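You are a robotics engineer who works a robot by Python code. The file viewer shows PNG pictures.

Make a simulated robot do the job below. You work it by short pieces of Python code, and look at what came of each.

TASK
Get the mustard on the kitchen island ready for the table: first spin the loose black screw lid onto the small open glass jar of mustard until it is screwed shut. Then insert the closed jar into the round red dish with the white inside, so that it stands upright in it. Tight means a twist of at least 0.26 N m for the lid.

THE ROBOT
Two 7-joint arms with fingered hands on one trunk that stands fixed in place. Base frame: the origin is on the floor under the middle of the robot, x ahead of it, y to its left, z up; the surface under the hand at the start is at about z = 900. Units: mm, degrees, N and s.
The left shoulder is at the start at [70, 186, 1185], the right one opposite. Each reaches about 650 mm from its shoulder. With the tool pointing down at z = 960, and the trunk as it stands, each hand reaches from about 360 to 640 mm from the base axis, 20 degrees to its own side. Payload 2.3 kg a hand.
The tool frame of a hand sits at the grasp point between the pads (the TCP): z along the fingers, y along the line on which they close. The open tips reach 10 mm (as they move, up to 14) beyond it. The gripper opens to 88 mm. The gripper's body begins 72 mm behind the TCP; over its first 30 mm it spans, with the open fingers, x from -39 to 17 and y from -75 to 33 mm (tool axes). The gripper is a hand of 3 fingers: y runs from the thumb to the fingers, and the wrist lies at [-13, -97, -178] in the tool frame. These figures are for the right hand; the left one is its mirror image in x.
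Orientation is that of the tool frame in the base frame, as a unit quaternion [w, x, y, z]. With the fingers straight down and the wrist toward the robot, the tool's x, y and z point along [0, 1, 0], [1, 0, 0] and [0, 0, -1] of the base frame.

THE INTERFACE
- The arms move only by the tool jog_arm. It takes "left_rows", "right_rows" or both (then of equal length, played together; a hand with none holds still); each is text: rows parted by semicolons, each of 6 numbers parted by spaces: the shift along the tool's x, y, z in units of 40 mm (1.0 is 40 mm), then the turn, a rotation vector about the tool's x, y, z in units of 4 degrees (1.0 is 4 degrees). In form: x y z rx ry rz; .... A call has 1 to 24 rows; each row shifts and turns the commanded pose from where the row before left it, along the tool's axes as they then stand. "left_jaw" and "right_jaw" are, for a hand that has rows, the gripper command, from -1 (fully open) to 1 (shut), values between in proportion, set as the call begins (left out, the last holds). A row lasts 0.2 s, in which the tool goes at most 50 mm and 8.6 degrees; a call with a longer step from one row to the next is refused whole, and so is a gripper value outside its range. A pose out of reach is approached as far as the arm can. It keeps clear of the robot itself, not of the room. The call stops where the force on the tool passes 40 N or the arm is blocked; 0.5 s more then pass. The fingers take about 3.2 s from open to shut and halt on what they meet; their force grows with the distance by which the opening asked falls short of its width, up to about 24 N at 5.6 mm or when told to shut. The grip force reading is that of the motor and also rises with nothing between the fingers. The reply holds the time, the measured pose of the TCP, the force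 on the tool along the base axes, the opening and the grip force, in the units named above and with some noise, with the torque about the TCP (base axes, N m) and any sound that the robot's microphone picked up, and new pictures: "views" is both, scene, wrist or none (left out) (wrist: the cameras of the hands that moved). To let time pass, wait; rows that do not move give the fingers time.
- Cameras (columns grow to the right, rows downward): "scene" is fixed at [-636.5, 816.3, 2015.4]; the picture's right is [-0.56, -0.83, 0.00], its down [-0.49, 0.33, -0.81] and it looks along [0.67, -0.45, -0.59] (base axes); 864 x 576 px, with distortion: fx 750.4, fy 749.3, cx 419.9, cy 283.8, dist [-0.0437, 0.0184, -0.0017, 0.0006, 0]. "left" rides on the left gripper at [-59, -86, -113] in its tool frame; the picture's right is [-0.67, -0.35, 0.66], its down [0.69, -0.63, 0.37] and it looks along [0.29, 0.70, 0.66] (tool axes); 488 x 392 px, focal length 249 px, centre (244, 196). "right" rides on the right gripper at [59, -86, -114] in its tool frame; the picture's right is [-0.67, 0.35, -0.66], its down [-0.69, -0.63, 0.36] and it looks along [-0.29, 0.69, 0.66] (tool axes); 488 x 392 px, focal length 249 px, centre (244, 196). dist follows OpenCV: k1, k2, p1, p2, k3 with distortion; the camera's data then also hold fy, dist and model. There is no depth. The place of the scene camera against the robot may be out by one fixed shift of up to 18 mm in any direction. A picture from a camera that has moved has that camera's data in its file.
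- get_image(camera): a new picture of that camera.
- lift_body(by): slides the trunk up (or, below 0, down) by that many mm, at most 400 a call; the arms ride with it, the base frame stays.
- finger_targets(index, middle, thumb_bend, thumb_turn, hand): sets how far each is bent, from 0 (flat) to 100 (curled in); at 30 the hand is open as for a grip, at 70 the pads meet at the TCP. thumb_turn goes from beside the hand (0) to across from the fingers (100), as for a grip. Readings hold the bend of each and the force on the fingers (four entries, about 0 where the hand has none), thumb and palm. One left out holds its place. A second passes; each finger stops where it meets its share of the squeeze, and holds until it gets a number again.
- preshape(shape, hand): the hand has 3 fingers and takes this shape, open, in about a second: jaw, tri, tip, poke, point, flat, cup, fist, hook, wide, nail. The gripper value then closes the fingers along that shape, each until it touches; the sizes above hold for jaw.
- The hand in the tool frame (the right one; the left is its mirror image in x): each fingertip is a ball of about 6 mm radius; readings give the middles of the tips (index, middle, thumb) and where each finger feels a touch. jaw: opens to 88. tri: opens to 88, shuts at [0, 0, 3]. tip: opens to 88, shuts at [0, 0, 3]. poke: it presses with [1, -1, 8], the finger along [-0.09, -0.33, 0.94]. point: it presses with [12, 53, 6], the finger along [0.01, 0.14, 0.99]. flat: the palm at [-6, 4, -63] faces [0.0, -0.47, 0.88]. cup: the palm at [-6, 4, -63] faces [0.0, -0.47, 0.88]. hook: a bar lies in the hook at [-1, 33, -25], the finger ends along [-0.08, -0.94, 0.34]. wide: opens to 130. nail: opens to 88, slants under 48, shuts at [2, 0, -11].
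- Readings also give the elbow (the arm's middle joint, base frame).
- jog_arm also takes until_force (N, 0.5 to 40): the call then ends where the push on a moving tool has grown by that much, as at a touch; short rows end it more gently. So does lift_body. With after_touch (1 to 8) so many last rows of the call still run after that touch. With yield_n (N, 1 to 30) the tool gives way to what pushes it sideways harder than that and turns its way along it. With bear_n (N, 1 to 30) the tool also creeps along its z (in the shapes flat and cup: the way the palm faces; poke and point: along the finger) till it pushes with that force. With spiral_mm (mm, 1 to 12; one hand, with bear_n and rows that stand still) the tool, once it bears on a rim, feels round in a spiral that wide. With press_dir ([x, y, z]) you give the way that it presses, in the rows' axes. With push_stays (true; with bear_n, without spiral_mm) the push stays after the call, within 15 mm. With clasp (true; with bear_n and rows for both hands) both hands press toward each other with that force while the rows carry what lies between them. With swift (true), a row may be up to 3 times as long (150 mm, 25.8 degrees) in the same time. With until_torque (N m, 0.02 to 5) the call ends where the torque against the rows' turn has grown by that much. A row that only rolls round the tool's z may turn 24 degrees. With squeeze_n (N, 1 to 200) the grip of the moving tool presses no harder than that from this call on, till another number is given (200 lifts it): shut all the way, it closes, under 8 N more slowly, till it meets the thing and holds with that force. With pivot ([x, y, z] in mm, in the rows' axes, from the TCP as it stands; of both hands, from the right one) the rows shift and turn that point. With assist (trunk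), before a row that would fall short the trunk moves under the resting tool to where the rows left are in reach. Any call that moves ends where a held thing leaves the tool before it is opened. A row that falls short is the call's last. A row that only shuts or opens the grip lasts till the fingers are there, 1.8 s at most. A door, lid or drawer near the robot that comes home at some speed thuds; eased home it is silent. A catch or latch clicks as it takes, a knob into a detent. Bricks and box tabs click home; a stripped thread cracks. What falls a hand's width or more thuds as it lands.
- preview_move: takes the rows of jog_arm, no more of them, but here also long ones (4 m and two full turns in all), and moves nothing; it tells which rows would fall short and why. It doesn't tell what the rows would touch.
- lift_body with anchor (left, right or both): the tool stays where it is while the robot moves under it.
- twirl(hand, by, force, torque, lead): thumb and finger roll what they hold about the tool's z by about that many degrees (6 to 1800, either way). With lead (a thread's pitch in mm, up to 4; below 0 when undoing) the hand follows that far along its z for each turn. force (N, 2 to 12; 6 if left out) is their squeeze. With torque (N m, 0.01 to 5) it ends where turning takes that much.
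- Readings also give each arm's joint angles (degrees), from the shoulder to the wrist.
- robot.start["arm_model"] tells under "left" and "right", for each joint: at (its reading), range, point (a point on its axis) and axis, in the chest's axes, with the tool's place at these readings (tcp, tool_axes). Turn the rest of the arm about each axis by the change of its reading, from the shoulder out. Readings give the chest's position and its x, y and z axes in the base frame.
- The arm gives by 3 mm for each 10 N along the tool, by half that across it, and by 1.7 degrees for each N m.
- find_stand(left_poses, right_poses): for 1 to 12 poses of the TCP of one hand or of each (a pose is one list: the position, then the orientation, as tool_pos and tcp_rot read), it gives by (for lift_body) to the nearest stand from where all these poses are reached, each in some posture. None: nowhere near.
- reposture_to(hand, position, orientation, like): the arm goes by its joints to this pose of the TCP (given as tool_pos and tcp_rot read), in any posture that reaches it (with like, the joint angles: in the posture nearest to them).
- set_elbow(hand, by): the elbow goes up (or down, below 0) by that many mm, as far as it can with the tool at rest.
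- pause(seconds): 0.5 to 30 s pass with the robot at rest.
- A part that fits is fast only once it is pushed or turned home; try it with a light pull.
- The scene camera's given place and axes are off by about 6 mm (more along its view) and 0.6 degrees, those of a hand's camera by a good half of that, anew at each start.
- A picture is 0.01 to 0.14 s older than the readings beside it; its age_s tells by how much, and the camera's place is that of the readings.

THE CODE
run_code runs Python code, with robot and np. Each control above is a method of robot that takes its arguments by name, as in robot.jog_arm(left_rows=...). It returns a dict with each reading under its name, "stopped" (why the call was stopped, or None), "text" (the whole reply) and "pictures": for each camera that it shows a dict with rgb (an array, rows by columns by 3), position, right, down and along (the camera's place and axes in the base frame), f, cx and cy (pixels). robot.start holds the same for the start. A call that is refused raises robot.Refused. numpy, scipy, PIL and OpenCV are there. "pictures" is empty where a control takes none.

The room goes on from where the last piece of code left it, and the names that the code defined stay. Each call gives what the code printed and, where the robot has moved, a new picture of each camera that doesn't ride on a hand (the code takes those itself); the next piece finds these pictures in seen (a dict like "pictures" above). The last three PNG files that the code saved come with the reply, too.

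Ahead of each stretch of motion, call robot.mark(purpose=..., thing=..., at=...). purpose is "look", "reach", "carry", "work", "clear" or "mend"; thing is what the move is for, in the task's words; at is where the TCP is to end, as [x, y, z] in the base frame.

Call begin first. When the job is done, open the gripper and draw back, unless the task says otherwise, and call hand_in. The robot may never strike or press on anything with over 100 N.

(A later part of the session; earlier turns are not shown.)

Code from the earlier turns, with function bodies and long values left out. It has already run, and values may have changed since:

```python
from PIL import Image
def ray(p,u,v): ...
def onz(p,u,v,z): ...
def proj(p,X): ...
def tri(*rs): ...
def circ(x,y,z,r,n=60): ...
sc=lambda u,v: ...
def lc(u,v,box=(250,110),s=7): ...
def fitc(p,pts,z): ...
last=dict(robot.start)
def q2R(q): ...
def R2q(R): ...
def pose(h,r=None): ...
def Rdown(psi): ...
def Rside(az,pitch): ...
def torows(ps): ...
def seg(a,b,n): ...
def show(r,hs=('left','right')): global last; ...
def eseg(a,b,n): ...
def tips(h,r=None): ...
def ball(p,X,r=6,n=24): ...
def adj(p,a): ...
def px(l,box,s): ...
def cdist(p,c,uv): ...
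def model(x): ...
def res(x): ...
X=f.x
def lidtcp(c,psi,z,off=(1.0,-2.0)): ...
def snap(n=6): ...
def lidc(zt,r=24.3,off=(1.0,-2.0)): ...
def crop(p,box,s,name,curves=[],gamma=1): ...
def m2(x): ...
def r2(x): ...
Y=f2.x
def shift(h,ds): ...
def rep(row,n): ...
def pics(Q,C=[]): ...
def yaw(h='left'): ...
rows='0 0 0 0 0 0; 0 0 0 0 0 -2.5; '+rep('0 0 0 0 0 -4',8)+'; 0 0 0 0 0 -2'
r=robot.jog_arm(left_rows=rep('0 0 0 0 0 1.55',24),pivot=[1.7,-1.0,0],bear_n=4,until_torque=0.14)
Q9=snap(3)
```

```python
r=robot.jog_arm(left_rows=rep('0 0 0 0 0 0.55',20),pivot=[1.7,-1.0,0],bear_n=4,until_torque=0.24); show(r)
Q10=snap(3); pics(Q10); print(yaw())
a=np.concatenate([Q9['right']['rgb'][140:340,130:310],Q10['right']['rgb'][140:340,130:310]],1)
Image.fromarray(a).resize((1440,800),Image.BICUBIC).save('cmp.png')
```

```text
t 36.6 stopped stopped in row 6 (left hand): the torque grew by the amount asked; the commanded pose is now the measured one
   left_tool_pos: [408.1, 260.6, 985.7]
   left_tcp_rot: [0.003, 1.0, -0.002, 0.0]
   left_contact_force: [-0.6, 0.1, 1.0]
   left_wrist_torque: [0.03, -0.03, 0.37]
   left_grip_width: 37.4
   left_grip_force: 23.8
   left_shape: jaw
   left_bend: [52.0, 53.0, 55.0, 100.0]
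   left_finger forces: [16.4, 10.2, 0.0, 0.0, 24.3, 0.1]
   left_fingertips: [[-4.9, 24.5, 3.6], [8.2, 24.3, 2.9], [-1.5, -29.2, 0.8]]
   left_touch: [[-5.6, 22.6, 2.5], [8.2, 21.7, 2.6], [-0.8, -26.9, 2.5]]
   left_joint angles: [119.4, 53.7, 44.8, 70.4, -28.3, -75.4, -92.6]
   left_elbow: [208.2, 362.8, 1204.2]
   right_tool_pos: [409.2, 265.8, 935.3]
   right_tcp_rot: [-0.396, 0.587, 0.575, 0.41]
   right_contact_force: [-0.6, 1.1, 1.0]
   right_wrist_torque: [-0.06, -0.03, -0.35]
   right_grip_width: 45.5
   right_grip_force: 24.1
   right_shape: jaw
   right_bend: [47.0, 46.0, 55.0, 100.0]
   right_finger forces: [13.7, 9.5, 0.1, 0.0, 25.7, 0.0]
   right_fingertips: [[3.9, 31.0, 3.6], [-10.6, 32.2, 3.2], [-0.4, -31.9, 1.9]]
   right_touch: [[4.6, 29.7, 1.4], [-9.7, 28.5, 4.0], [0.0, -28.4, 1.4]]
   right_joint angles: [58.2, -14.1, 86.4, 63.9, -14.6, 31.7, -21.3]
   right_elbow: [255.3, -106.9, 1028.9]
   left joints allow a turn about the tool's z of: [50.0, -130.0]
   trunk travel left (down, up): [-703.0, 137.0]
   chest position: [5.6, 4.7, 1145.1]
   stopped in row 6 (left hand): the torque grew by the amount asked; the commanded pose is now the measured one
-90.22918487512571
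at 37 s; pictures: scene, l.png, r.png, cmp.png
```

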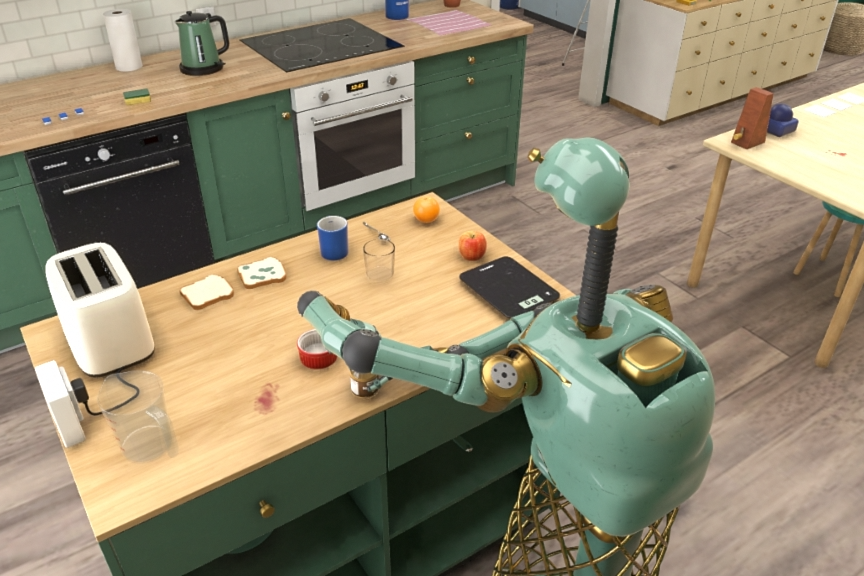

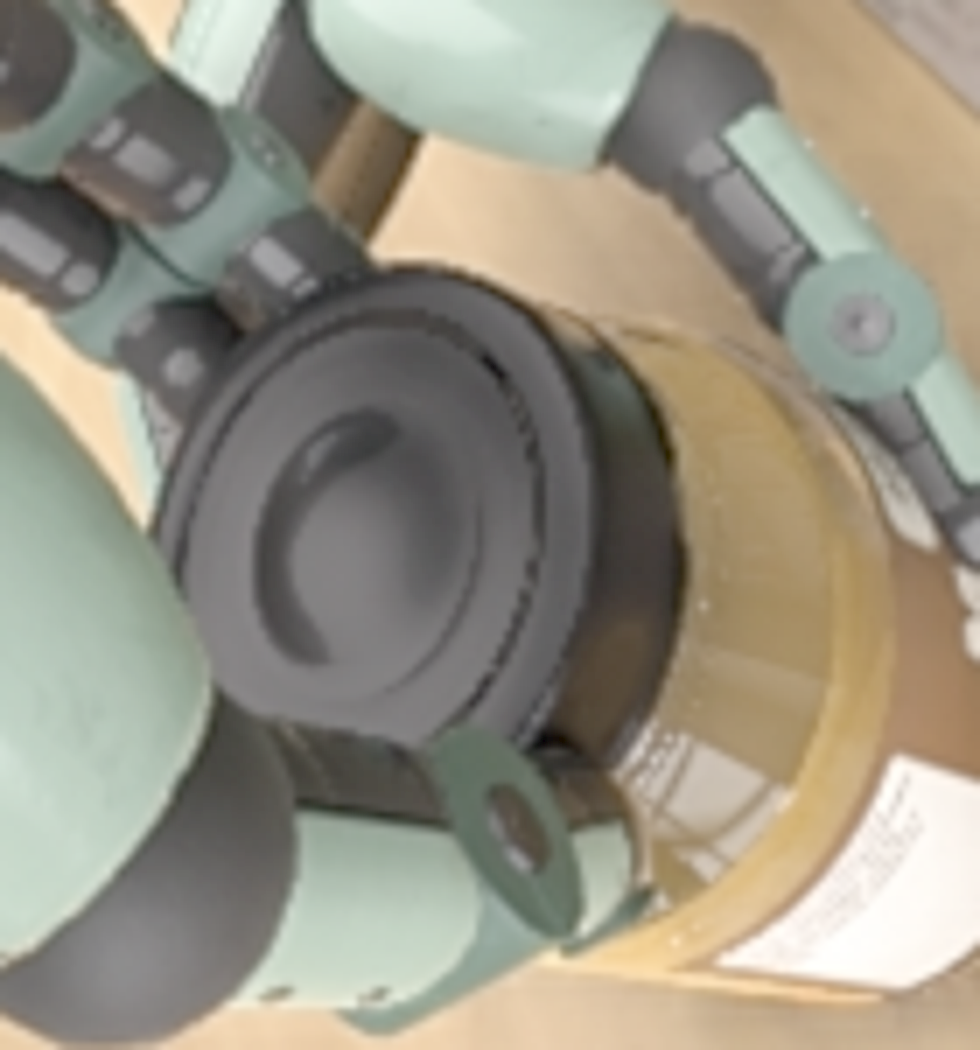

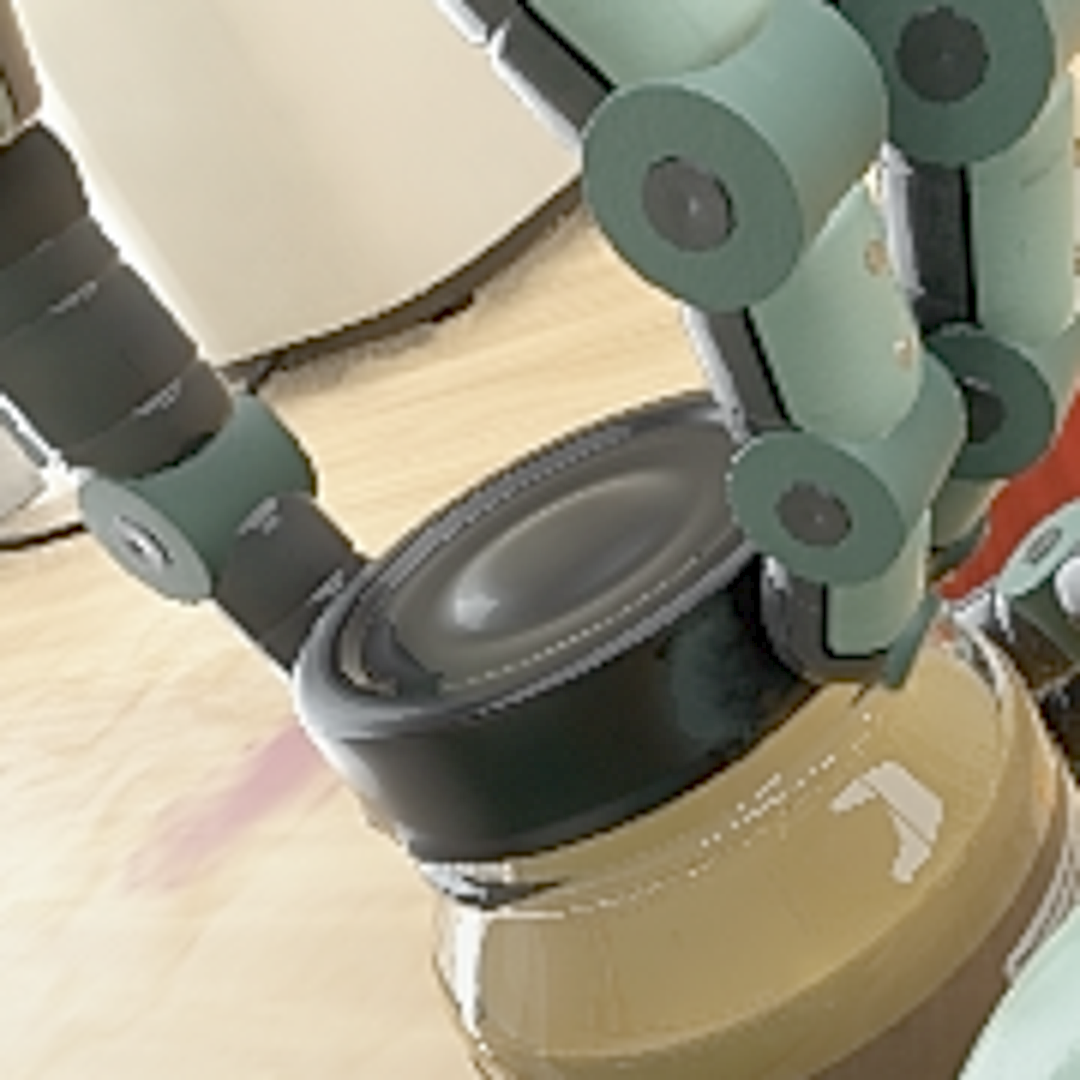

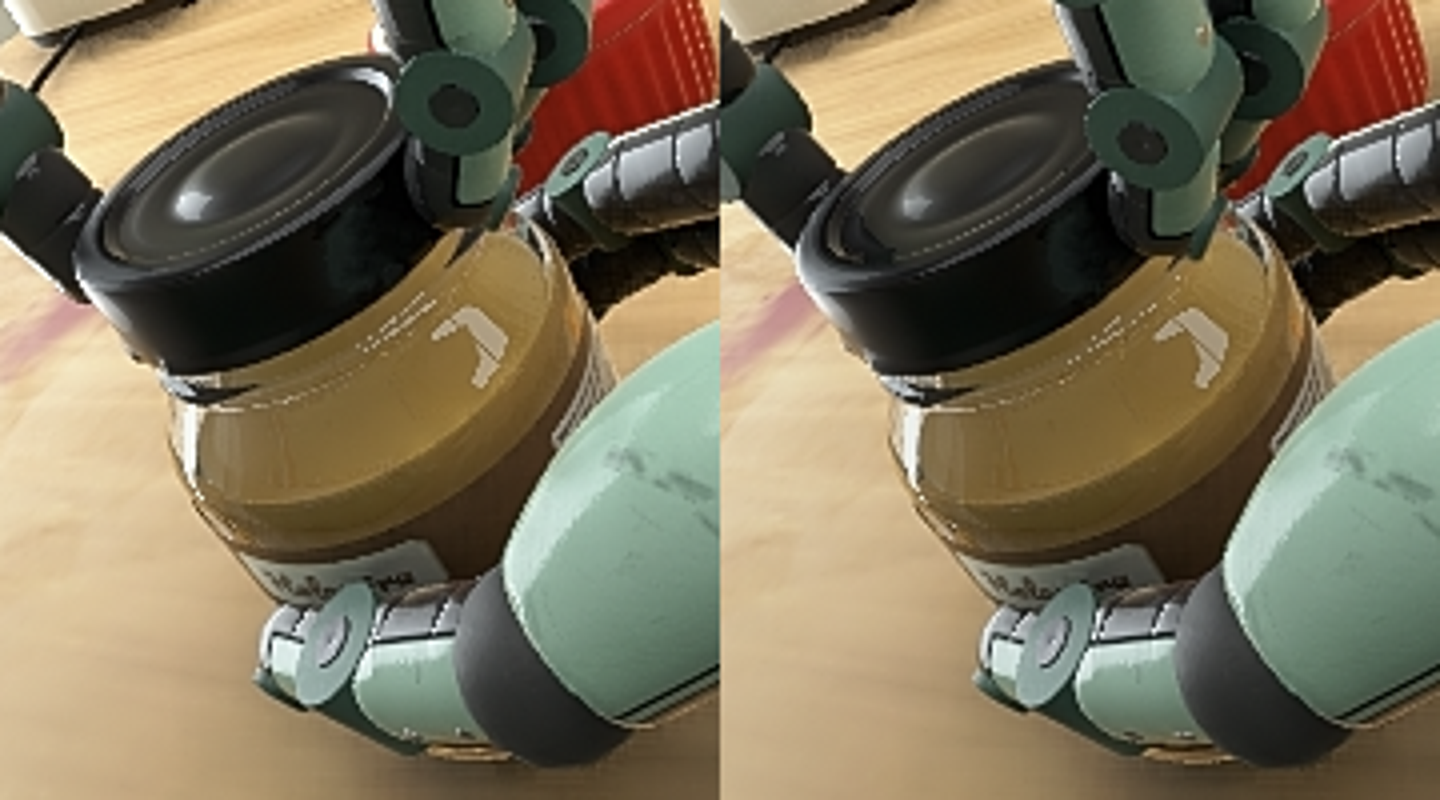

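```python
pr=[pose('right')]; pr+=[pr[0]]; pr+=eseg(pr[0],([410,110,1000],pr[0][1]),7)
print(robot.preview_move(right_rows=torows(pr))['text'])
robot.mark(purpose='clear',thing='mustard jar',at=[410,110,1000])
r=robot.jog_arm(right_rows='0 0 0 0 0 0; '+torows(pr[1:]),right_jaw=-1); show(r)
D=np.array([561.0,296.5])
p0,R0=pose('left'); y0=yaw()
for ps1 in [-60,-45,-30,-15]:
    g=lidtcp(D,ps1,1048,off=(1.2,-1.2))
    fr=[(0,6),(0,20),(0.04,40),(0.12,58),(0.25,68),(0.41,72),(0.58,72),(0.74,71),(0.87,69),(0.96,66),(1,g[0][2]-p0[2])]
    bs=[0,.04,.13,.26,.39,.52,.65,.78,.89,.97,1]
    pl=[(p0,R0)]+[(np.r_[p0[:2]+(g[0][:2]-p0[:2])*a,p0[2]+h],Rdown(y0+(ps1-y0)*b)) for b,(a,h) in zip(bs,fr)]
    print(ps1,robot.preview_move(left_rows=torows(pl+[lidtcp(D,ps1,1015),lidtcp(D,ps1,985),lidtcp(D,ps1,1060)]))['text'].split('\n')[0])
```

```text
every row is in reach
right fingertips at the last pose, as now bent (base frame): [[442.0, 114.0, 1002.0], [443.0, 109.0, 989.0], [379.0, 112.0, 998.0]]
t 40.4 stopped None
   left_tool_pos: [408.0, 260.6, 985.5]
   left_tcp_rot: [0.003, 1.0, -0.008, -0.001]
   left_contact_force: [-0.2, 0.6, 1.3]
   left_wrist_torque: [0.01, 0.04, 0.0]
   left_grip_width: 39.6
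   left_grip_force: 17.2
   left_shape: jaw
   left_bend: [53.0, 53.0, 54.0, 99.0]
   left_finger forces: [11.6, 5.6, 0.1, 0.1, 17.1, 0.0]
   left_fingertips: [[-4.9, 24.5, 3.6], [8.2, 24.3, 2.9], [-1.3, -31.1, 1.9]]
   left_touch: [[-4.6, 22.8, 3.3], [8.2, 21.0, 3.0], [-1.0, -28.5, 1.7]]
   left_joint angles: [119.2, 53.8, 44.8, 70.1, -28.3, -75.9, -93.4]
   left_elbow: [209.4, 361.3, 1203.2]
   right_tool_pos: [410.9, 110.0, 998.7]
   right_tcp_rot: [-0.4, 0.583, 0.578, 0.408]
   right_contact_force: [0.4, -0.2, -0.6]
   right_wrist_torque: [0.0, 0.02, 0.0]
   right_grip_width: 81.2
   right_grip_force: 0.0
   right_shape: jaw
   right_bend: [31.0, 30.0, 36.0, 97.0]
   right_finger forces: [0.0, 0.0, 0.1, 0.0, 0.1, 0.0]
   right_fingertips: [[4.7, 48.0, 3.7], [-9.1, 49.8, 3.1], [-0.3, -50.6, 1.5]]
   right_joint angles: [71.7, 27.1, 85.6, 112.2, -1.0, 37.2, -25.1]
   right_elbow: [274.1, -269.3, 1075.3]
   right joints allow a turn about the tool's z of: [150.0, -120.0]
   trunk travel left (down, up): [-703.0, 137.0]
   chest position: [6.1, 1.6, 1147.1]
-60 left hand would fall short: row 7, 8, 9, 10, 11, 12, 13, 14 (row 7: the arm is stretched; short by 17.0 mm and 3.0 degrees; no clear posture reaches the last pose from here; it does with the tool turned by [15.0, -26.0, 0.0] degrees about the base axes; with assist the robot looks for a place from which the rows are in reach)
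-45 left hand would fall short: row 8, 9, 10, 11, 12, 13, 14 (row 8: the arm is stretched; short by 17.0 mm and 4.0 degrees; no clear posture reaches the last pose from here; it does with the tool turned by [21.0, -21.0, 0.0] degrees about the base axes; with assist the robot looks for a place from which the rows are in reach)
-30 left hand would fall short: row 10, 11, 12, 13, 14 (row 10: the arm is stretched; short by 9.0 mm and 3.0 degrees; the last pose is in reach with the trunk moved by 100.0 mm; with assist the robot looks for a place from which the rows are in reach)
-15 every row is in reach
at 41 s; pictures: scene
```

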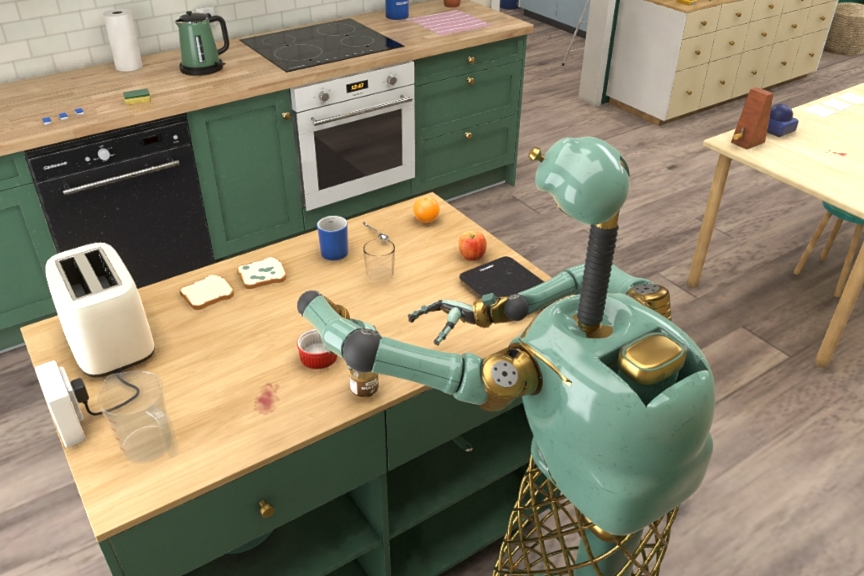

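```python
Q11=snap(3)
crop(Q11['left'],(200,170,340,320),7,'l.png',[],0.6)
crop(Q11['right'],(60,120,300,340),5,'r.png',[circ(*model(X)['dt']),circ(*model(X)['db'])],0.8)
```

```text
at 44 s; pictures: l.png, r.png
```

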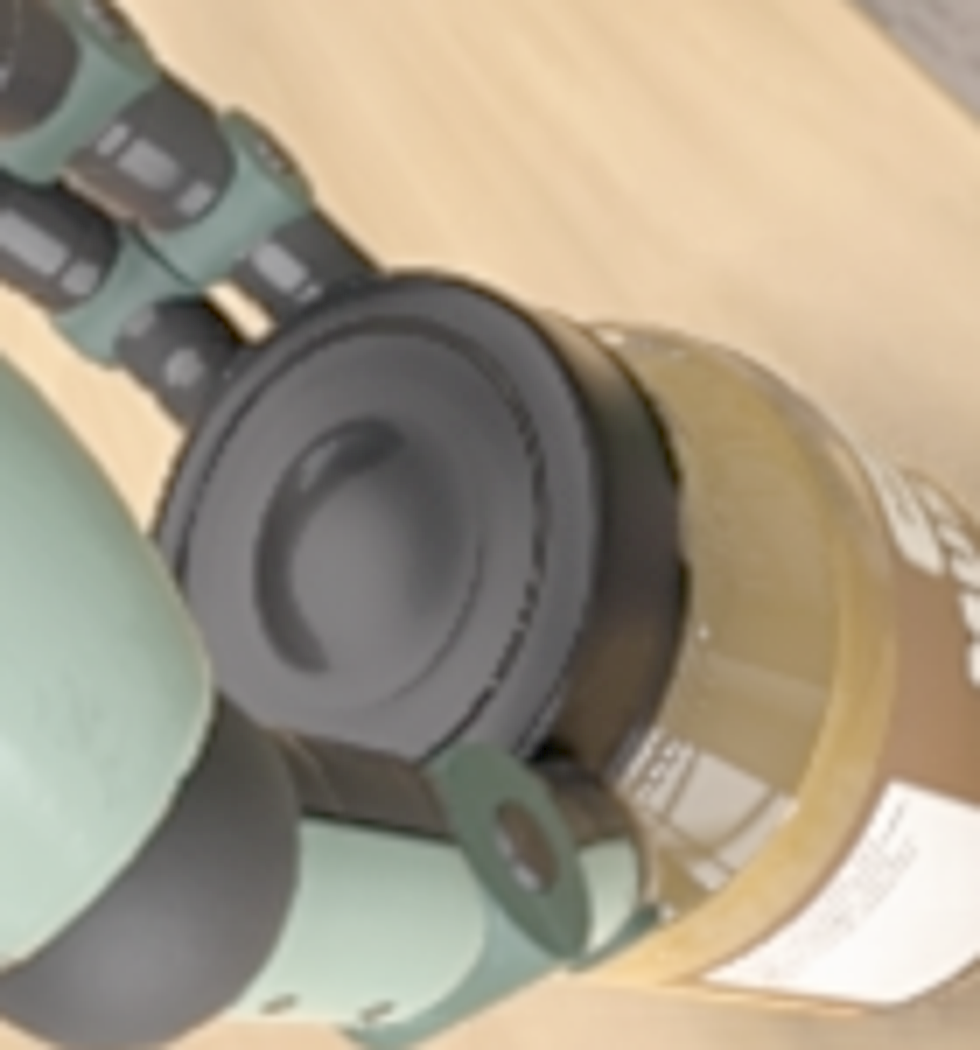

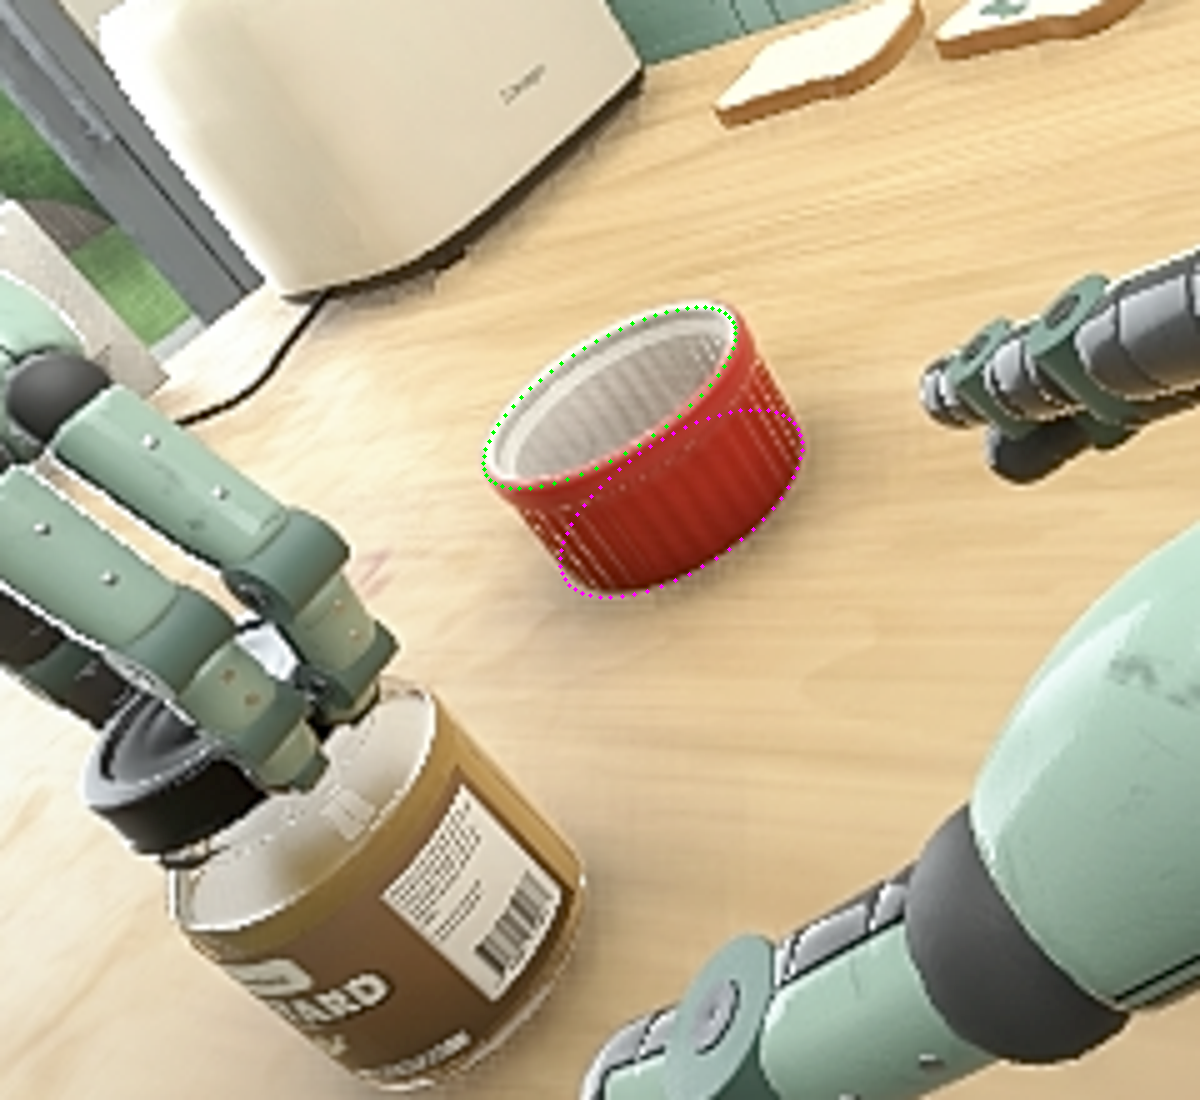

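```python
ps1=-8
g=lidtcp(D,ps1,1046,off=(1.0,-2.0))
fr=[(0,4),(0,14),(0.02,30),(0.07,47),(0.16,61),(0.28,69),(0.42,72),(0.57,72),(0.71,71),(0.83,69),(0.92,67),(0.98,64),(1,g[0][2]-p0[2])]
bs=[0,.03,.1,.2,.31,.42,.53,.64,.75,.85,.93,.98,1]
pl=[(p0,R0)]+[(np.r_[p0[:2]+(g[0][:2]-p0[:2])*a,p0[2]+h],Rdown(y0+(ps1-y0)*b)) for b,(a,h) in zip(bs,fr)]
pv=robot.preview_move(left_rows=torows(pl+[lidtcp(D,ps1,1015),lidtcp(D,ps1,985),lidtcp(D,ps1,1060)])); print(pv['text'])
if 'short' not in pv['text']:
    robot.mark(purpose='carry',thing='closed mustard jar, into the red dish',at=[float(g[0][0]),float(g[0][1]),991])
    r=robot.jog_arm(left_rows=torows(pl),left_jaw=1); show(r,('left',))
    Q12=snap(3)
    C=[circ(*model(X)['dt']),lidc(82,30),lidc(-2,24.2),lidc(32,31)]
    crop(Q12['left'],(200,150,400,350),5,'l.png',C,0.8)
    crop(Q12['right'],(80,110,260,270),6,'r.png',C,0.8)
```

```text
every row is in reach
left fingertips at the last pose, as now bent (base frame): [[586.0, 288.0, 1058.0], [588.0, 302.0, 1058.0], [531.0, 301.0, 1059.0]]
Traceback (most recent call last):
  File "code29", line 10, in <module>
    r=robot.jog_arm(left_rows=torows(pl),left_jaw=1); show(r,('left',))
Refused: row 5 steps farther than a row can; nothing moved
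at 46 s; pictures: scene
```

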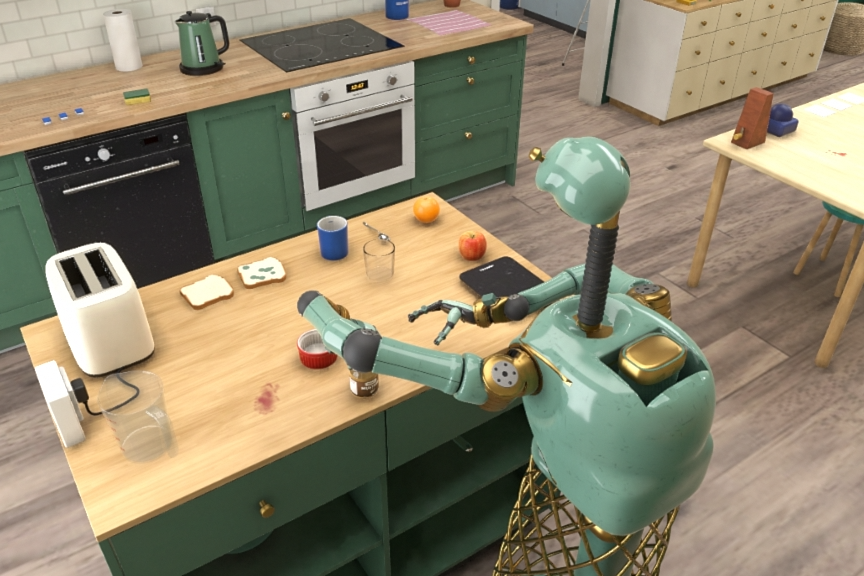

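```python
bs=[0,.05,.14,.24,.34,.44,.54,.64,.74,.835,.92,.975,1]
pl=[(p0,R0)]+[(np.r_[p0[:2]+(g[0][:2]-p0[:2])*a,p0[2]+h],Rdown(y0+(ps1-y0)*b)) for b,(a,h) in zip(bs,fr)]
pv=robot.preview_move(left_rows=torows(pl+[lidtcp(D,ps1,1015),lidtcp(D,ps1,985),lidtcp(D,ps1,1060)])); print(pv['text'])
if 'short' not in pv['text']:
    robot.mark(purpose='carry',thing='closed mustard jar, into the red dish',at=[float(g[0][0]),float(g[0][1]),991])
    r=robot.jog_arm(left_rows=torows(pl),left_jaw=1); show(r,('left',))
    Q12=snap(3)
    C=[circ(*model(X)['dt']),lidc(82,30),lidc(-2,24.2),lidc(32,31)]
    crop(Q12['left'],(200,150,400,350),5,'l.png',C,0.8)
    crop(Q12['right'],(80,110,260,270),6,'r.png',C,0.8)
```

```text
every row is in reach
left fingertips at the last pose, as now bent (base frame): [[586.0, 288.0, 1058.0], [588.0, 303.0, 1058.0], [531.0, 301.0, 1059.0]]
t 52.0 stopped None
   left_tool_pos: [561.8, 297.0, 1047.5]
   left_tcp_rot: [0.0, 0.754, 0.657, 0.001]
   left_contact_force: [0.9, -0.2, -2.8]
   left_wrist_torque: [-0.01, 0.0, 0.02]
   left_grip_width: 35.5
   left_grip_force: 24.2
   left_shape: jaw
   left_bend: [52.0, 56.0, 55.0, 99.0]
   left_finger forces: [17.5, 4.9, 0.1, 0.1, 22.3, 0.1]
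   left_fingertips: [[-6.1, 26.2, 2.7], [9.7, 22.0, 3.2], [-0.7, -29.9, 2.1]]
   left_touch: [[-5.5, 23.3, 2.9], [7.5, 19.1, 3.2], [-1.4, -26.3, 2.6]]
   left_joint angles: [124.3, 30.3, 25.0, 48.8, -28.6, -44.7, -15.6]
   left_elbow: [248.9, 292.4, 1243.8]
   left joints allow a turn about the tool's z of: [10.0, -70.0]
   trunk travel left (down, up): [-703.0, 137.0]
   chest position: [7.8, 1.8, 1146.6]
at 53 s; pictures: scene, l.png, r.png
```

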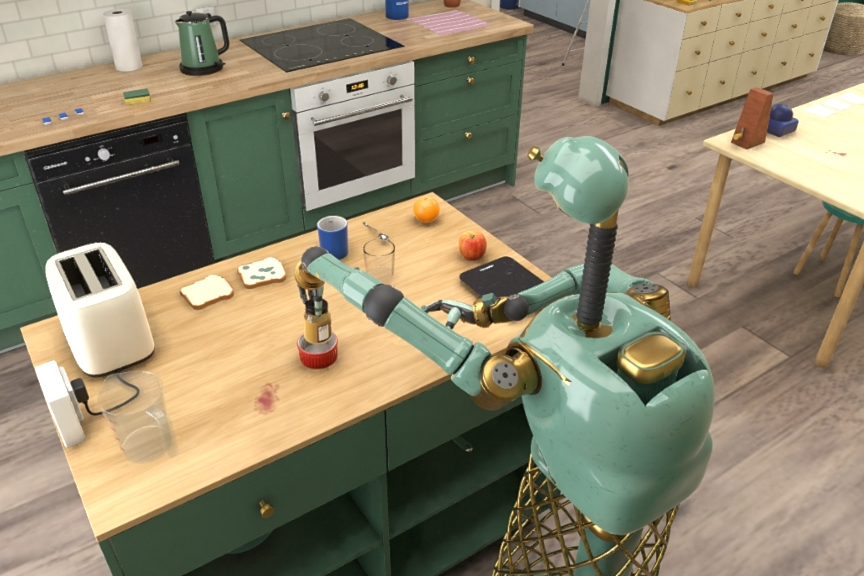

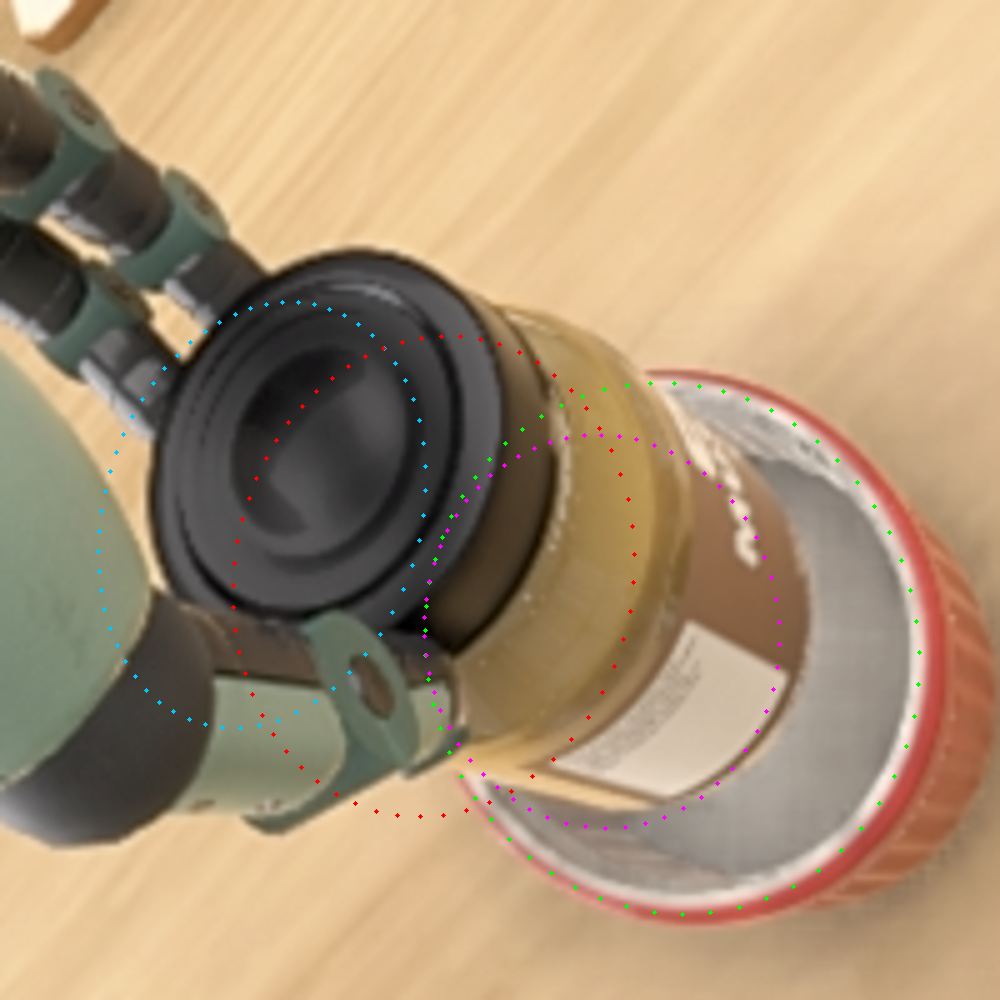

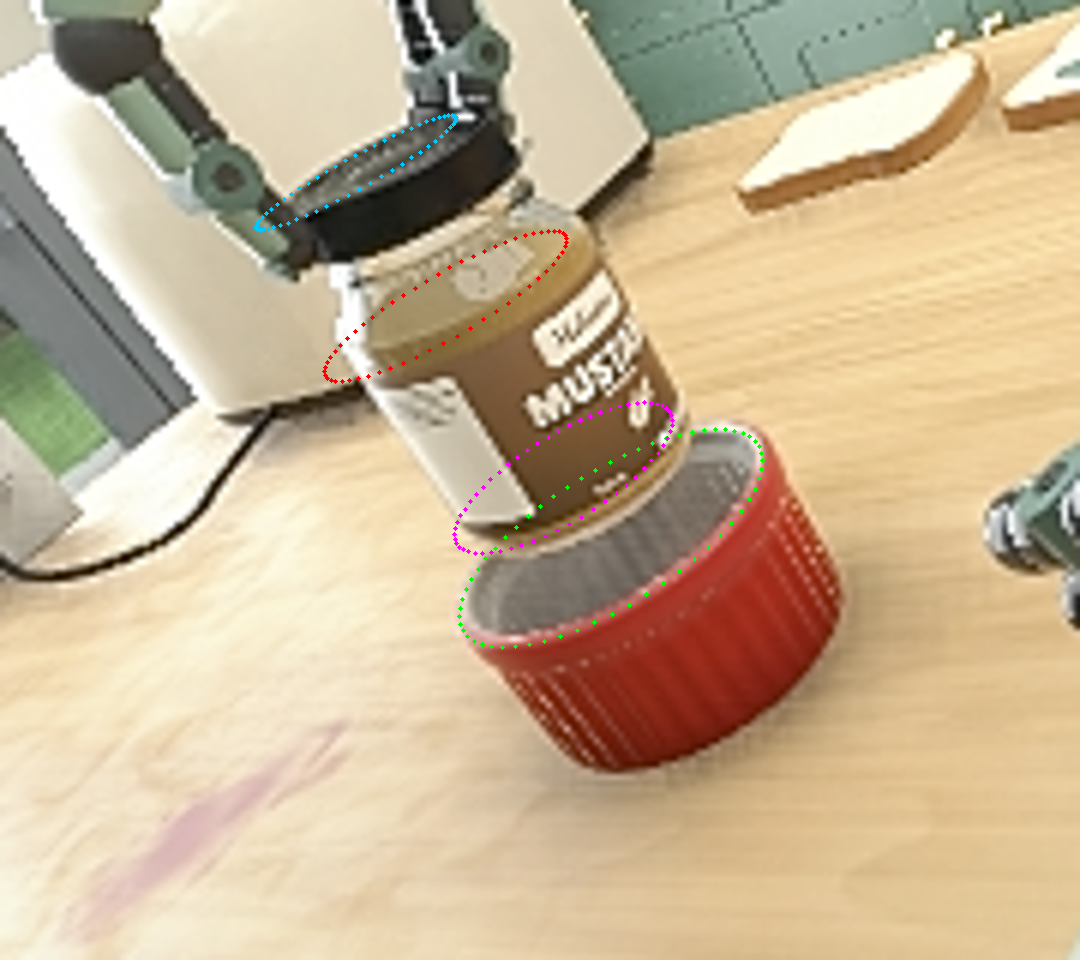

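```python
robot.mark(purpose='carry',thing='closed mustard jar, into the red dish',at=[561.5,304.5,991])
ds=[(-0.2,3.8,-3),(-0.1,2.7,-4),(0,1,-5)]+[(0,0,-5)]*8+[(0,0,-2)]*7
r=robot.jog_arm(left_rows=shift('left',ds),until_force=3); show(r,('left',))
Q13=snap(1)
C=[circ(*model(X)['dt']),circ(*D,992,24.2),circ(*D,958,31)]
crop(Q13['left'],(200,150,400,350),5,'l.png',C,0.8)
crop(Q13['right'],(80,110,260,270),6,'r.png',C,0.8)
```

```text
t 56.1 stopped stopped in row 13 (left hand): the force on the tool changed by as much as was asked; the commanded pose now lies on the row's line, as far along as the tool got
   left_tool_pos: [562.2, 304.0, 997.3]
   left_tcp_rot: [0.0, 0.754, 0.657, 0.0]
   left_contact_force: [0.2, 1.0, -2.5]
   left_wrist_torque: [0.05, 0.01, 0.0]
   left_grip_width: 35.3
   left_grip_force: 24.0
   left_shape: jaw
   left_bend: [52.0, 55.0, 55.0, 99.0]
   left_finger forces: [18.0, 5.8, 0.0, 0.1, 22.6, 0.1]
   left_fingertips: [[-6.6, 25.6, 3.3], [9.3, 21.8, 4.6], [-0.7, -29.9, 2.1]]
   left_touch: [[-5.9, 22.7, 3.0], [7.5, 18.6, 4.2], [-1.2, -25.5, 2.3]]
   left_joint angles: [118.6, 32.6, 24.8, 52.1, -28.2, -36.5, -17.6]
   left_elbow: [252.3, 300.2, 1220.2]
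   left joints allow a turn about the tool's z of: [10.0, -70.0]
   trunk travel left (down, up): [-704.0, 136.0]
   chest position: [7.9, 1.8, 1146.6]
   stopped in row 13 (left hand): the force on the tool changed by as much as was asked; the commanded pose now lies on the row's line, as far along as the tool got
at 56 s; pictures: scene, l.png, r.png
```

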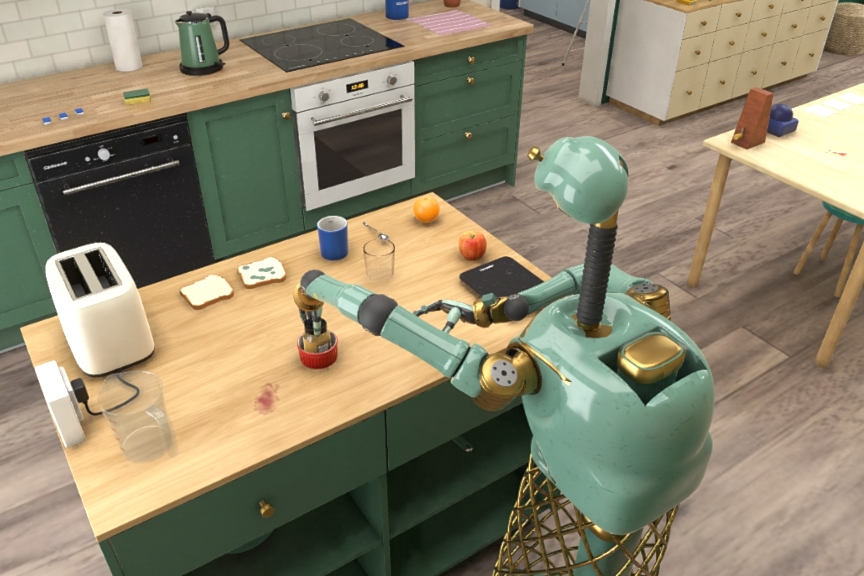

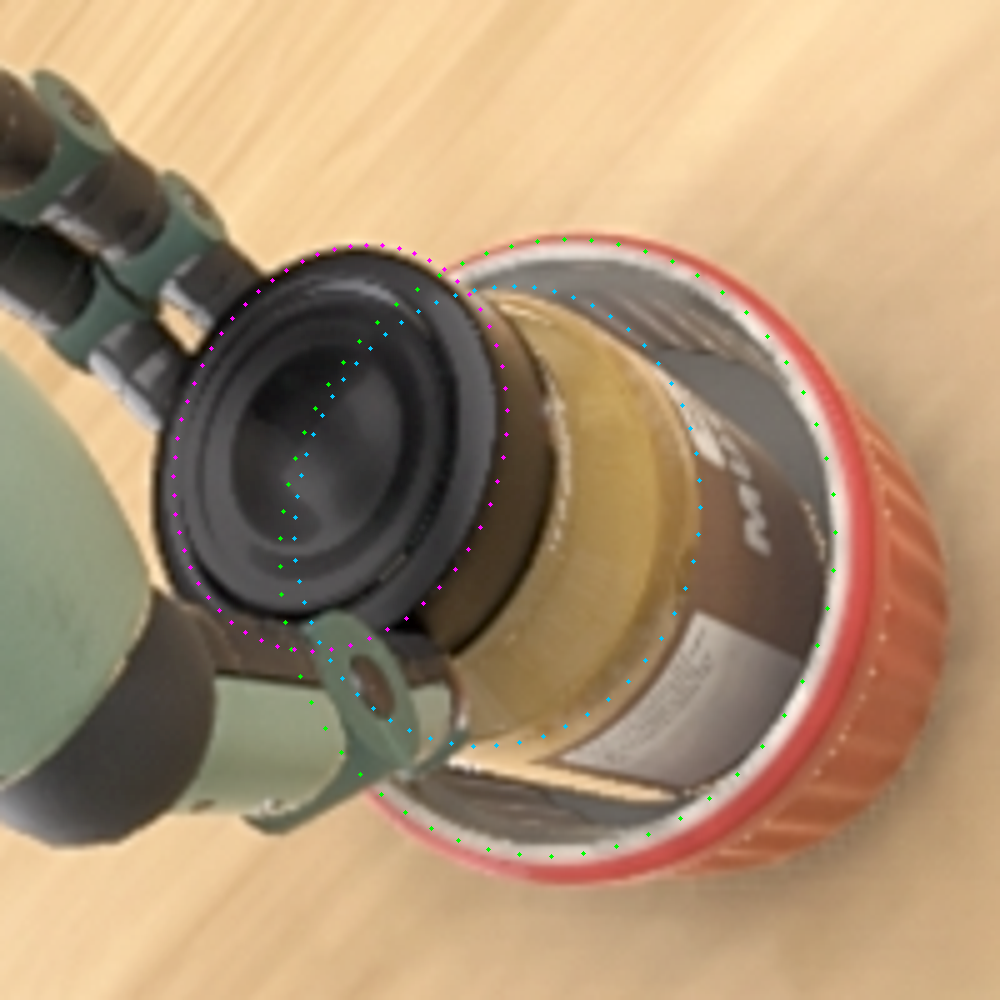

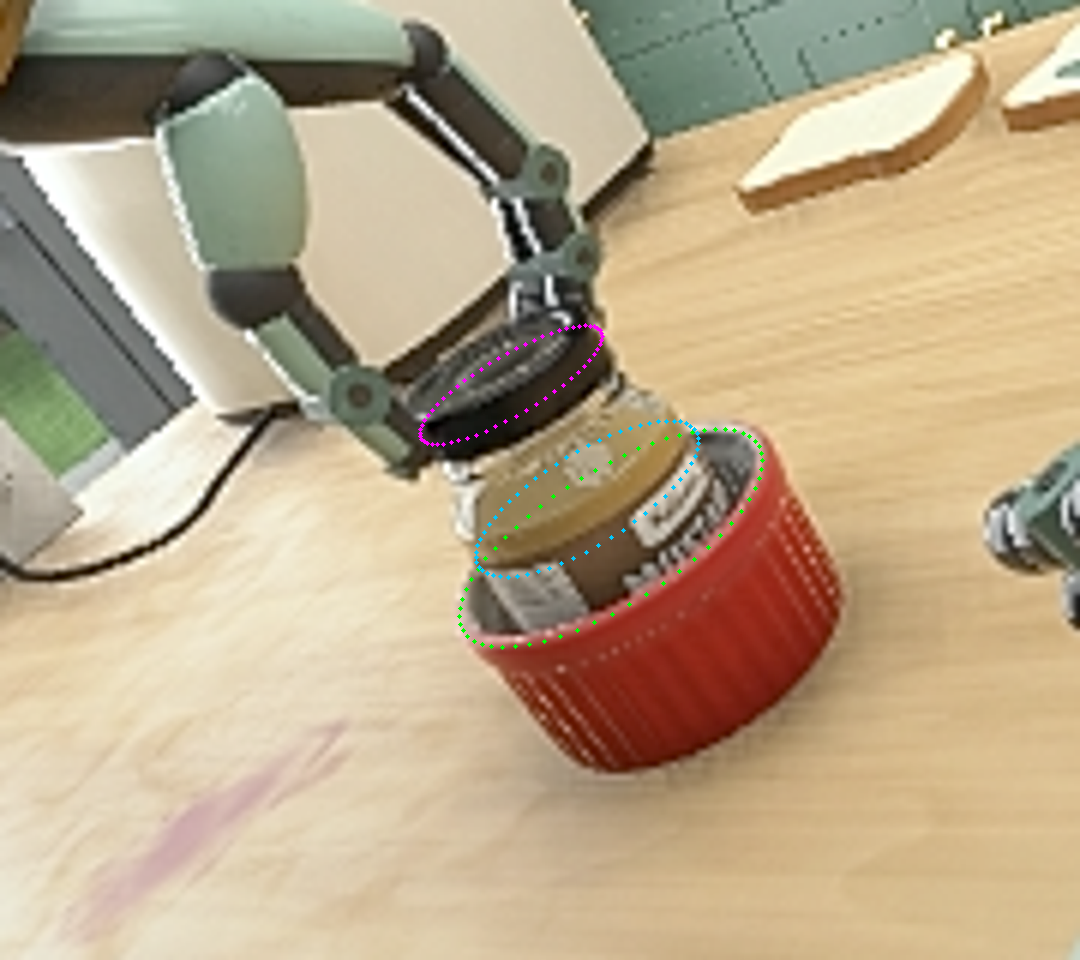

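```python
r=robot.jog_arm(left_rows=shift('left',[(0,0,-0.8)]*10),until_force=4.5); show(r,('left',))
Q14=snap(1)
C=[circ(*model(X)['dt']),circ(*D,995,24.2),circ(*D,961,31)]
crop(Q14['left'],(200,150,400,350),5,'l.png',C,0.8)
crop(Q14['right'],(80,110,260,270),6,'r.png',C,0.8)
```

```text
t 60.1 stopped stopped in row 6 (left hand): the force on the tool changed by as much as was asked; the commanded pose now lies on the row's line, as far along as the tool got
   left_tool_pos: [562.0, 304.3, 996.8]
   left_tcp_rot: [0.001, 0.754, 0.657, 0.0]
   left_contact_force: [0.9, 0.3, 0.1]
   left_wrist_torque: [0.01, 0.0, -0.04]
   left_grip_width: 35.2
   left_grip_force: 23.9
   left_shape: jaw
   left_bend: [52.0, 55.0, 55.0, 100.0]
   left_finger forces: [18.0, 6.2, 0.1, 0.0, 23.2, 0.0]
   left_fingertips: [[-6.6, 25.6, 3.3], [9.1, 22.1, 2.5], [-0.3, -30.0, 1.9]]
   left_touch: [[-6.0, 23.1, 3.7], [7.2, 18.6, 2.4], [-0.1, -25.2, 1.5]]
   left_joint angles: [118.3, 32.6, 24.9, 51.7, -28.1, -36.5, -17.8]
   left_elbow: [253.4, 300.4, 1221.7]
   left joints allow a turn about the tool's z of: [10.0, -70.0]
   trunk travel left (down, up): [-704.0, 136.0]
   chest position: [6.6, 1.1, 1146.6]
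   stopped in row 6 (left hand): the force on the tool changed by as much as was asked; the commanded pose now lies on the row's line, as far along as the tool got
at 61 s; pictures: scene, l.png, r.png
```

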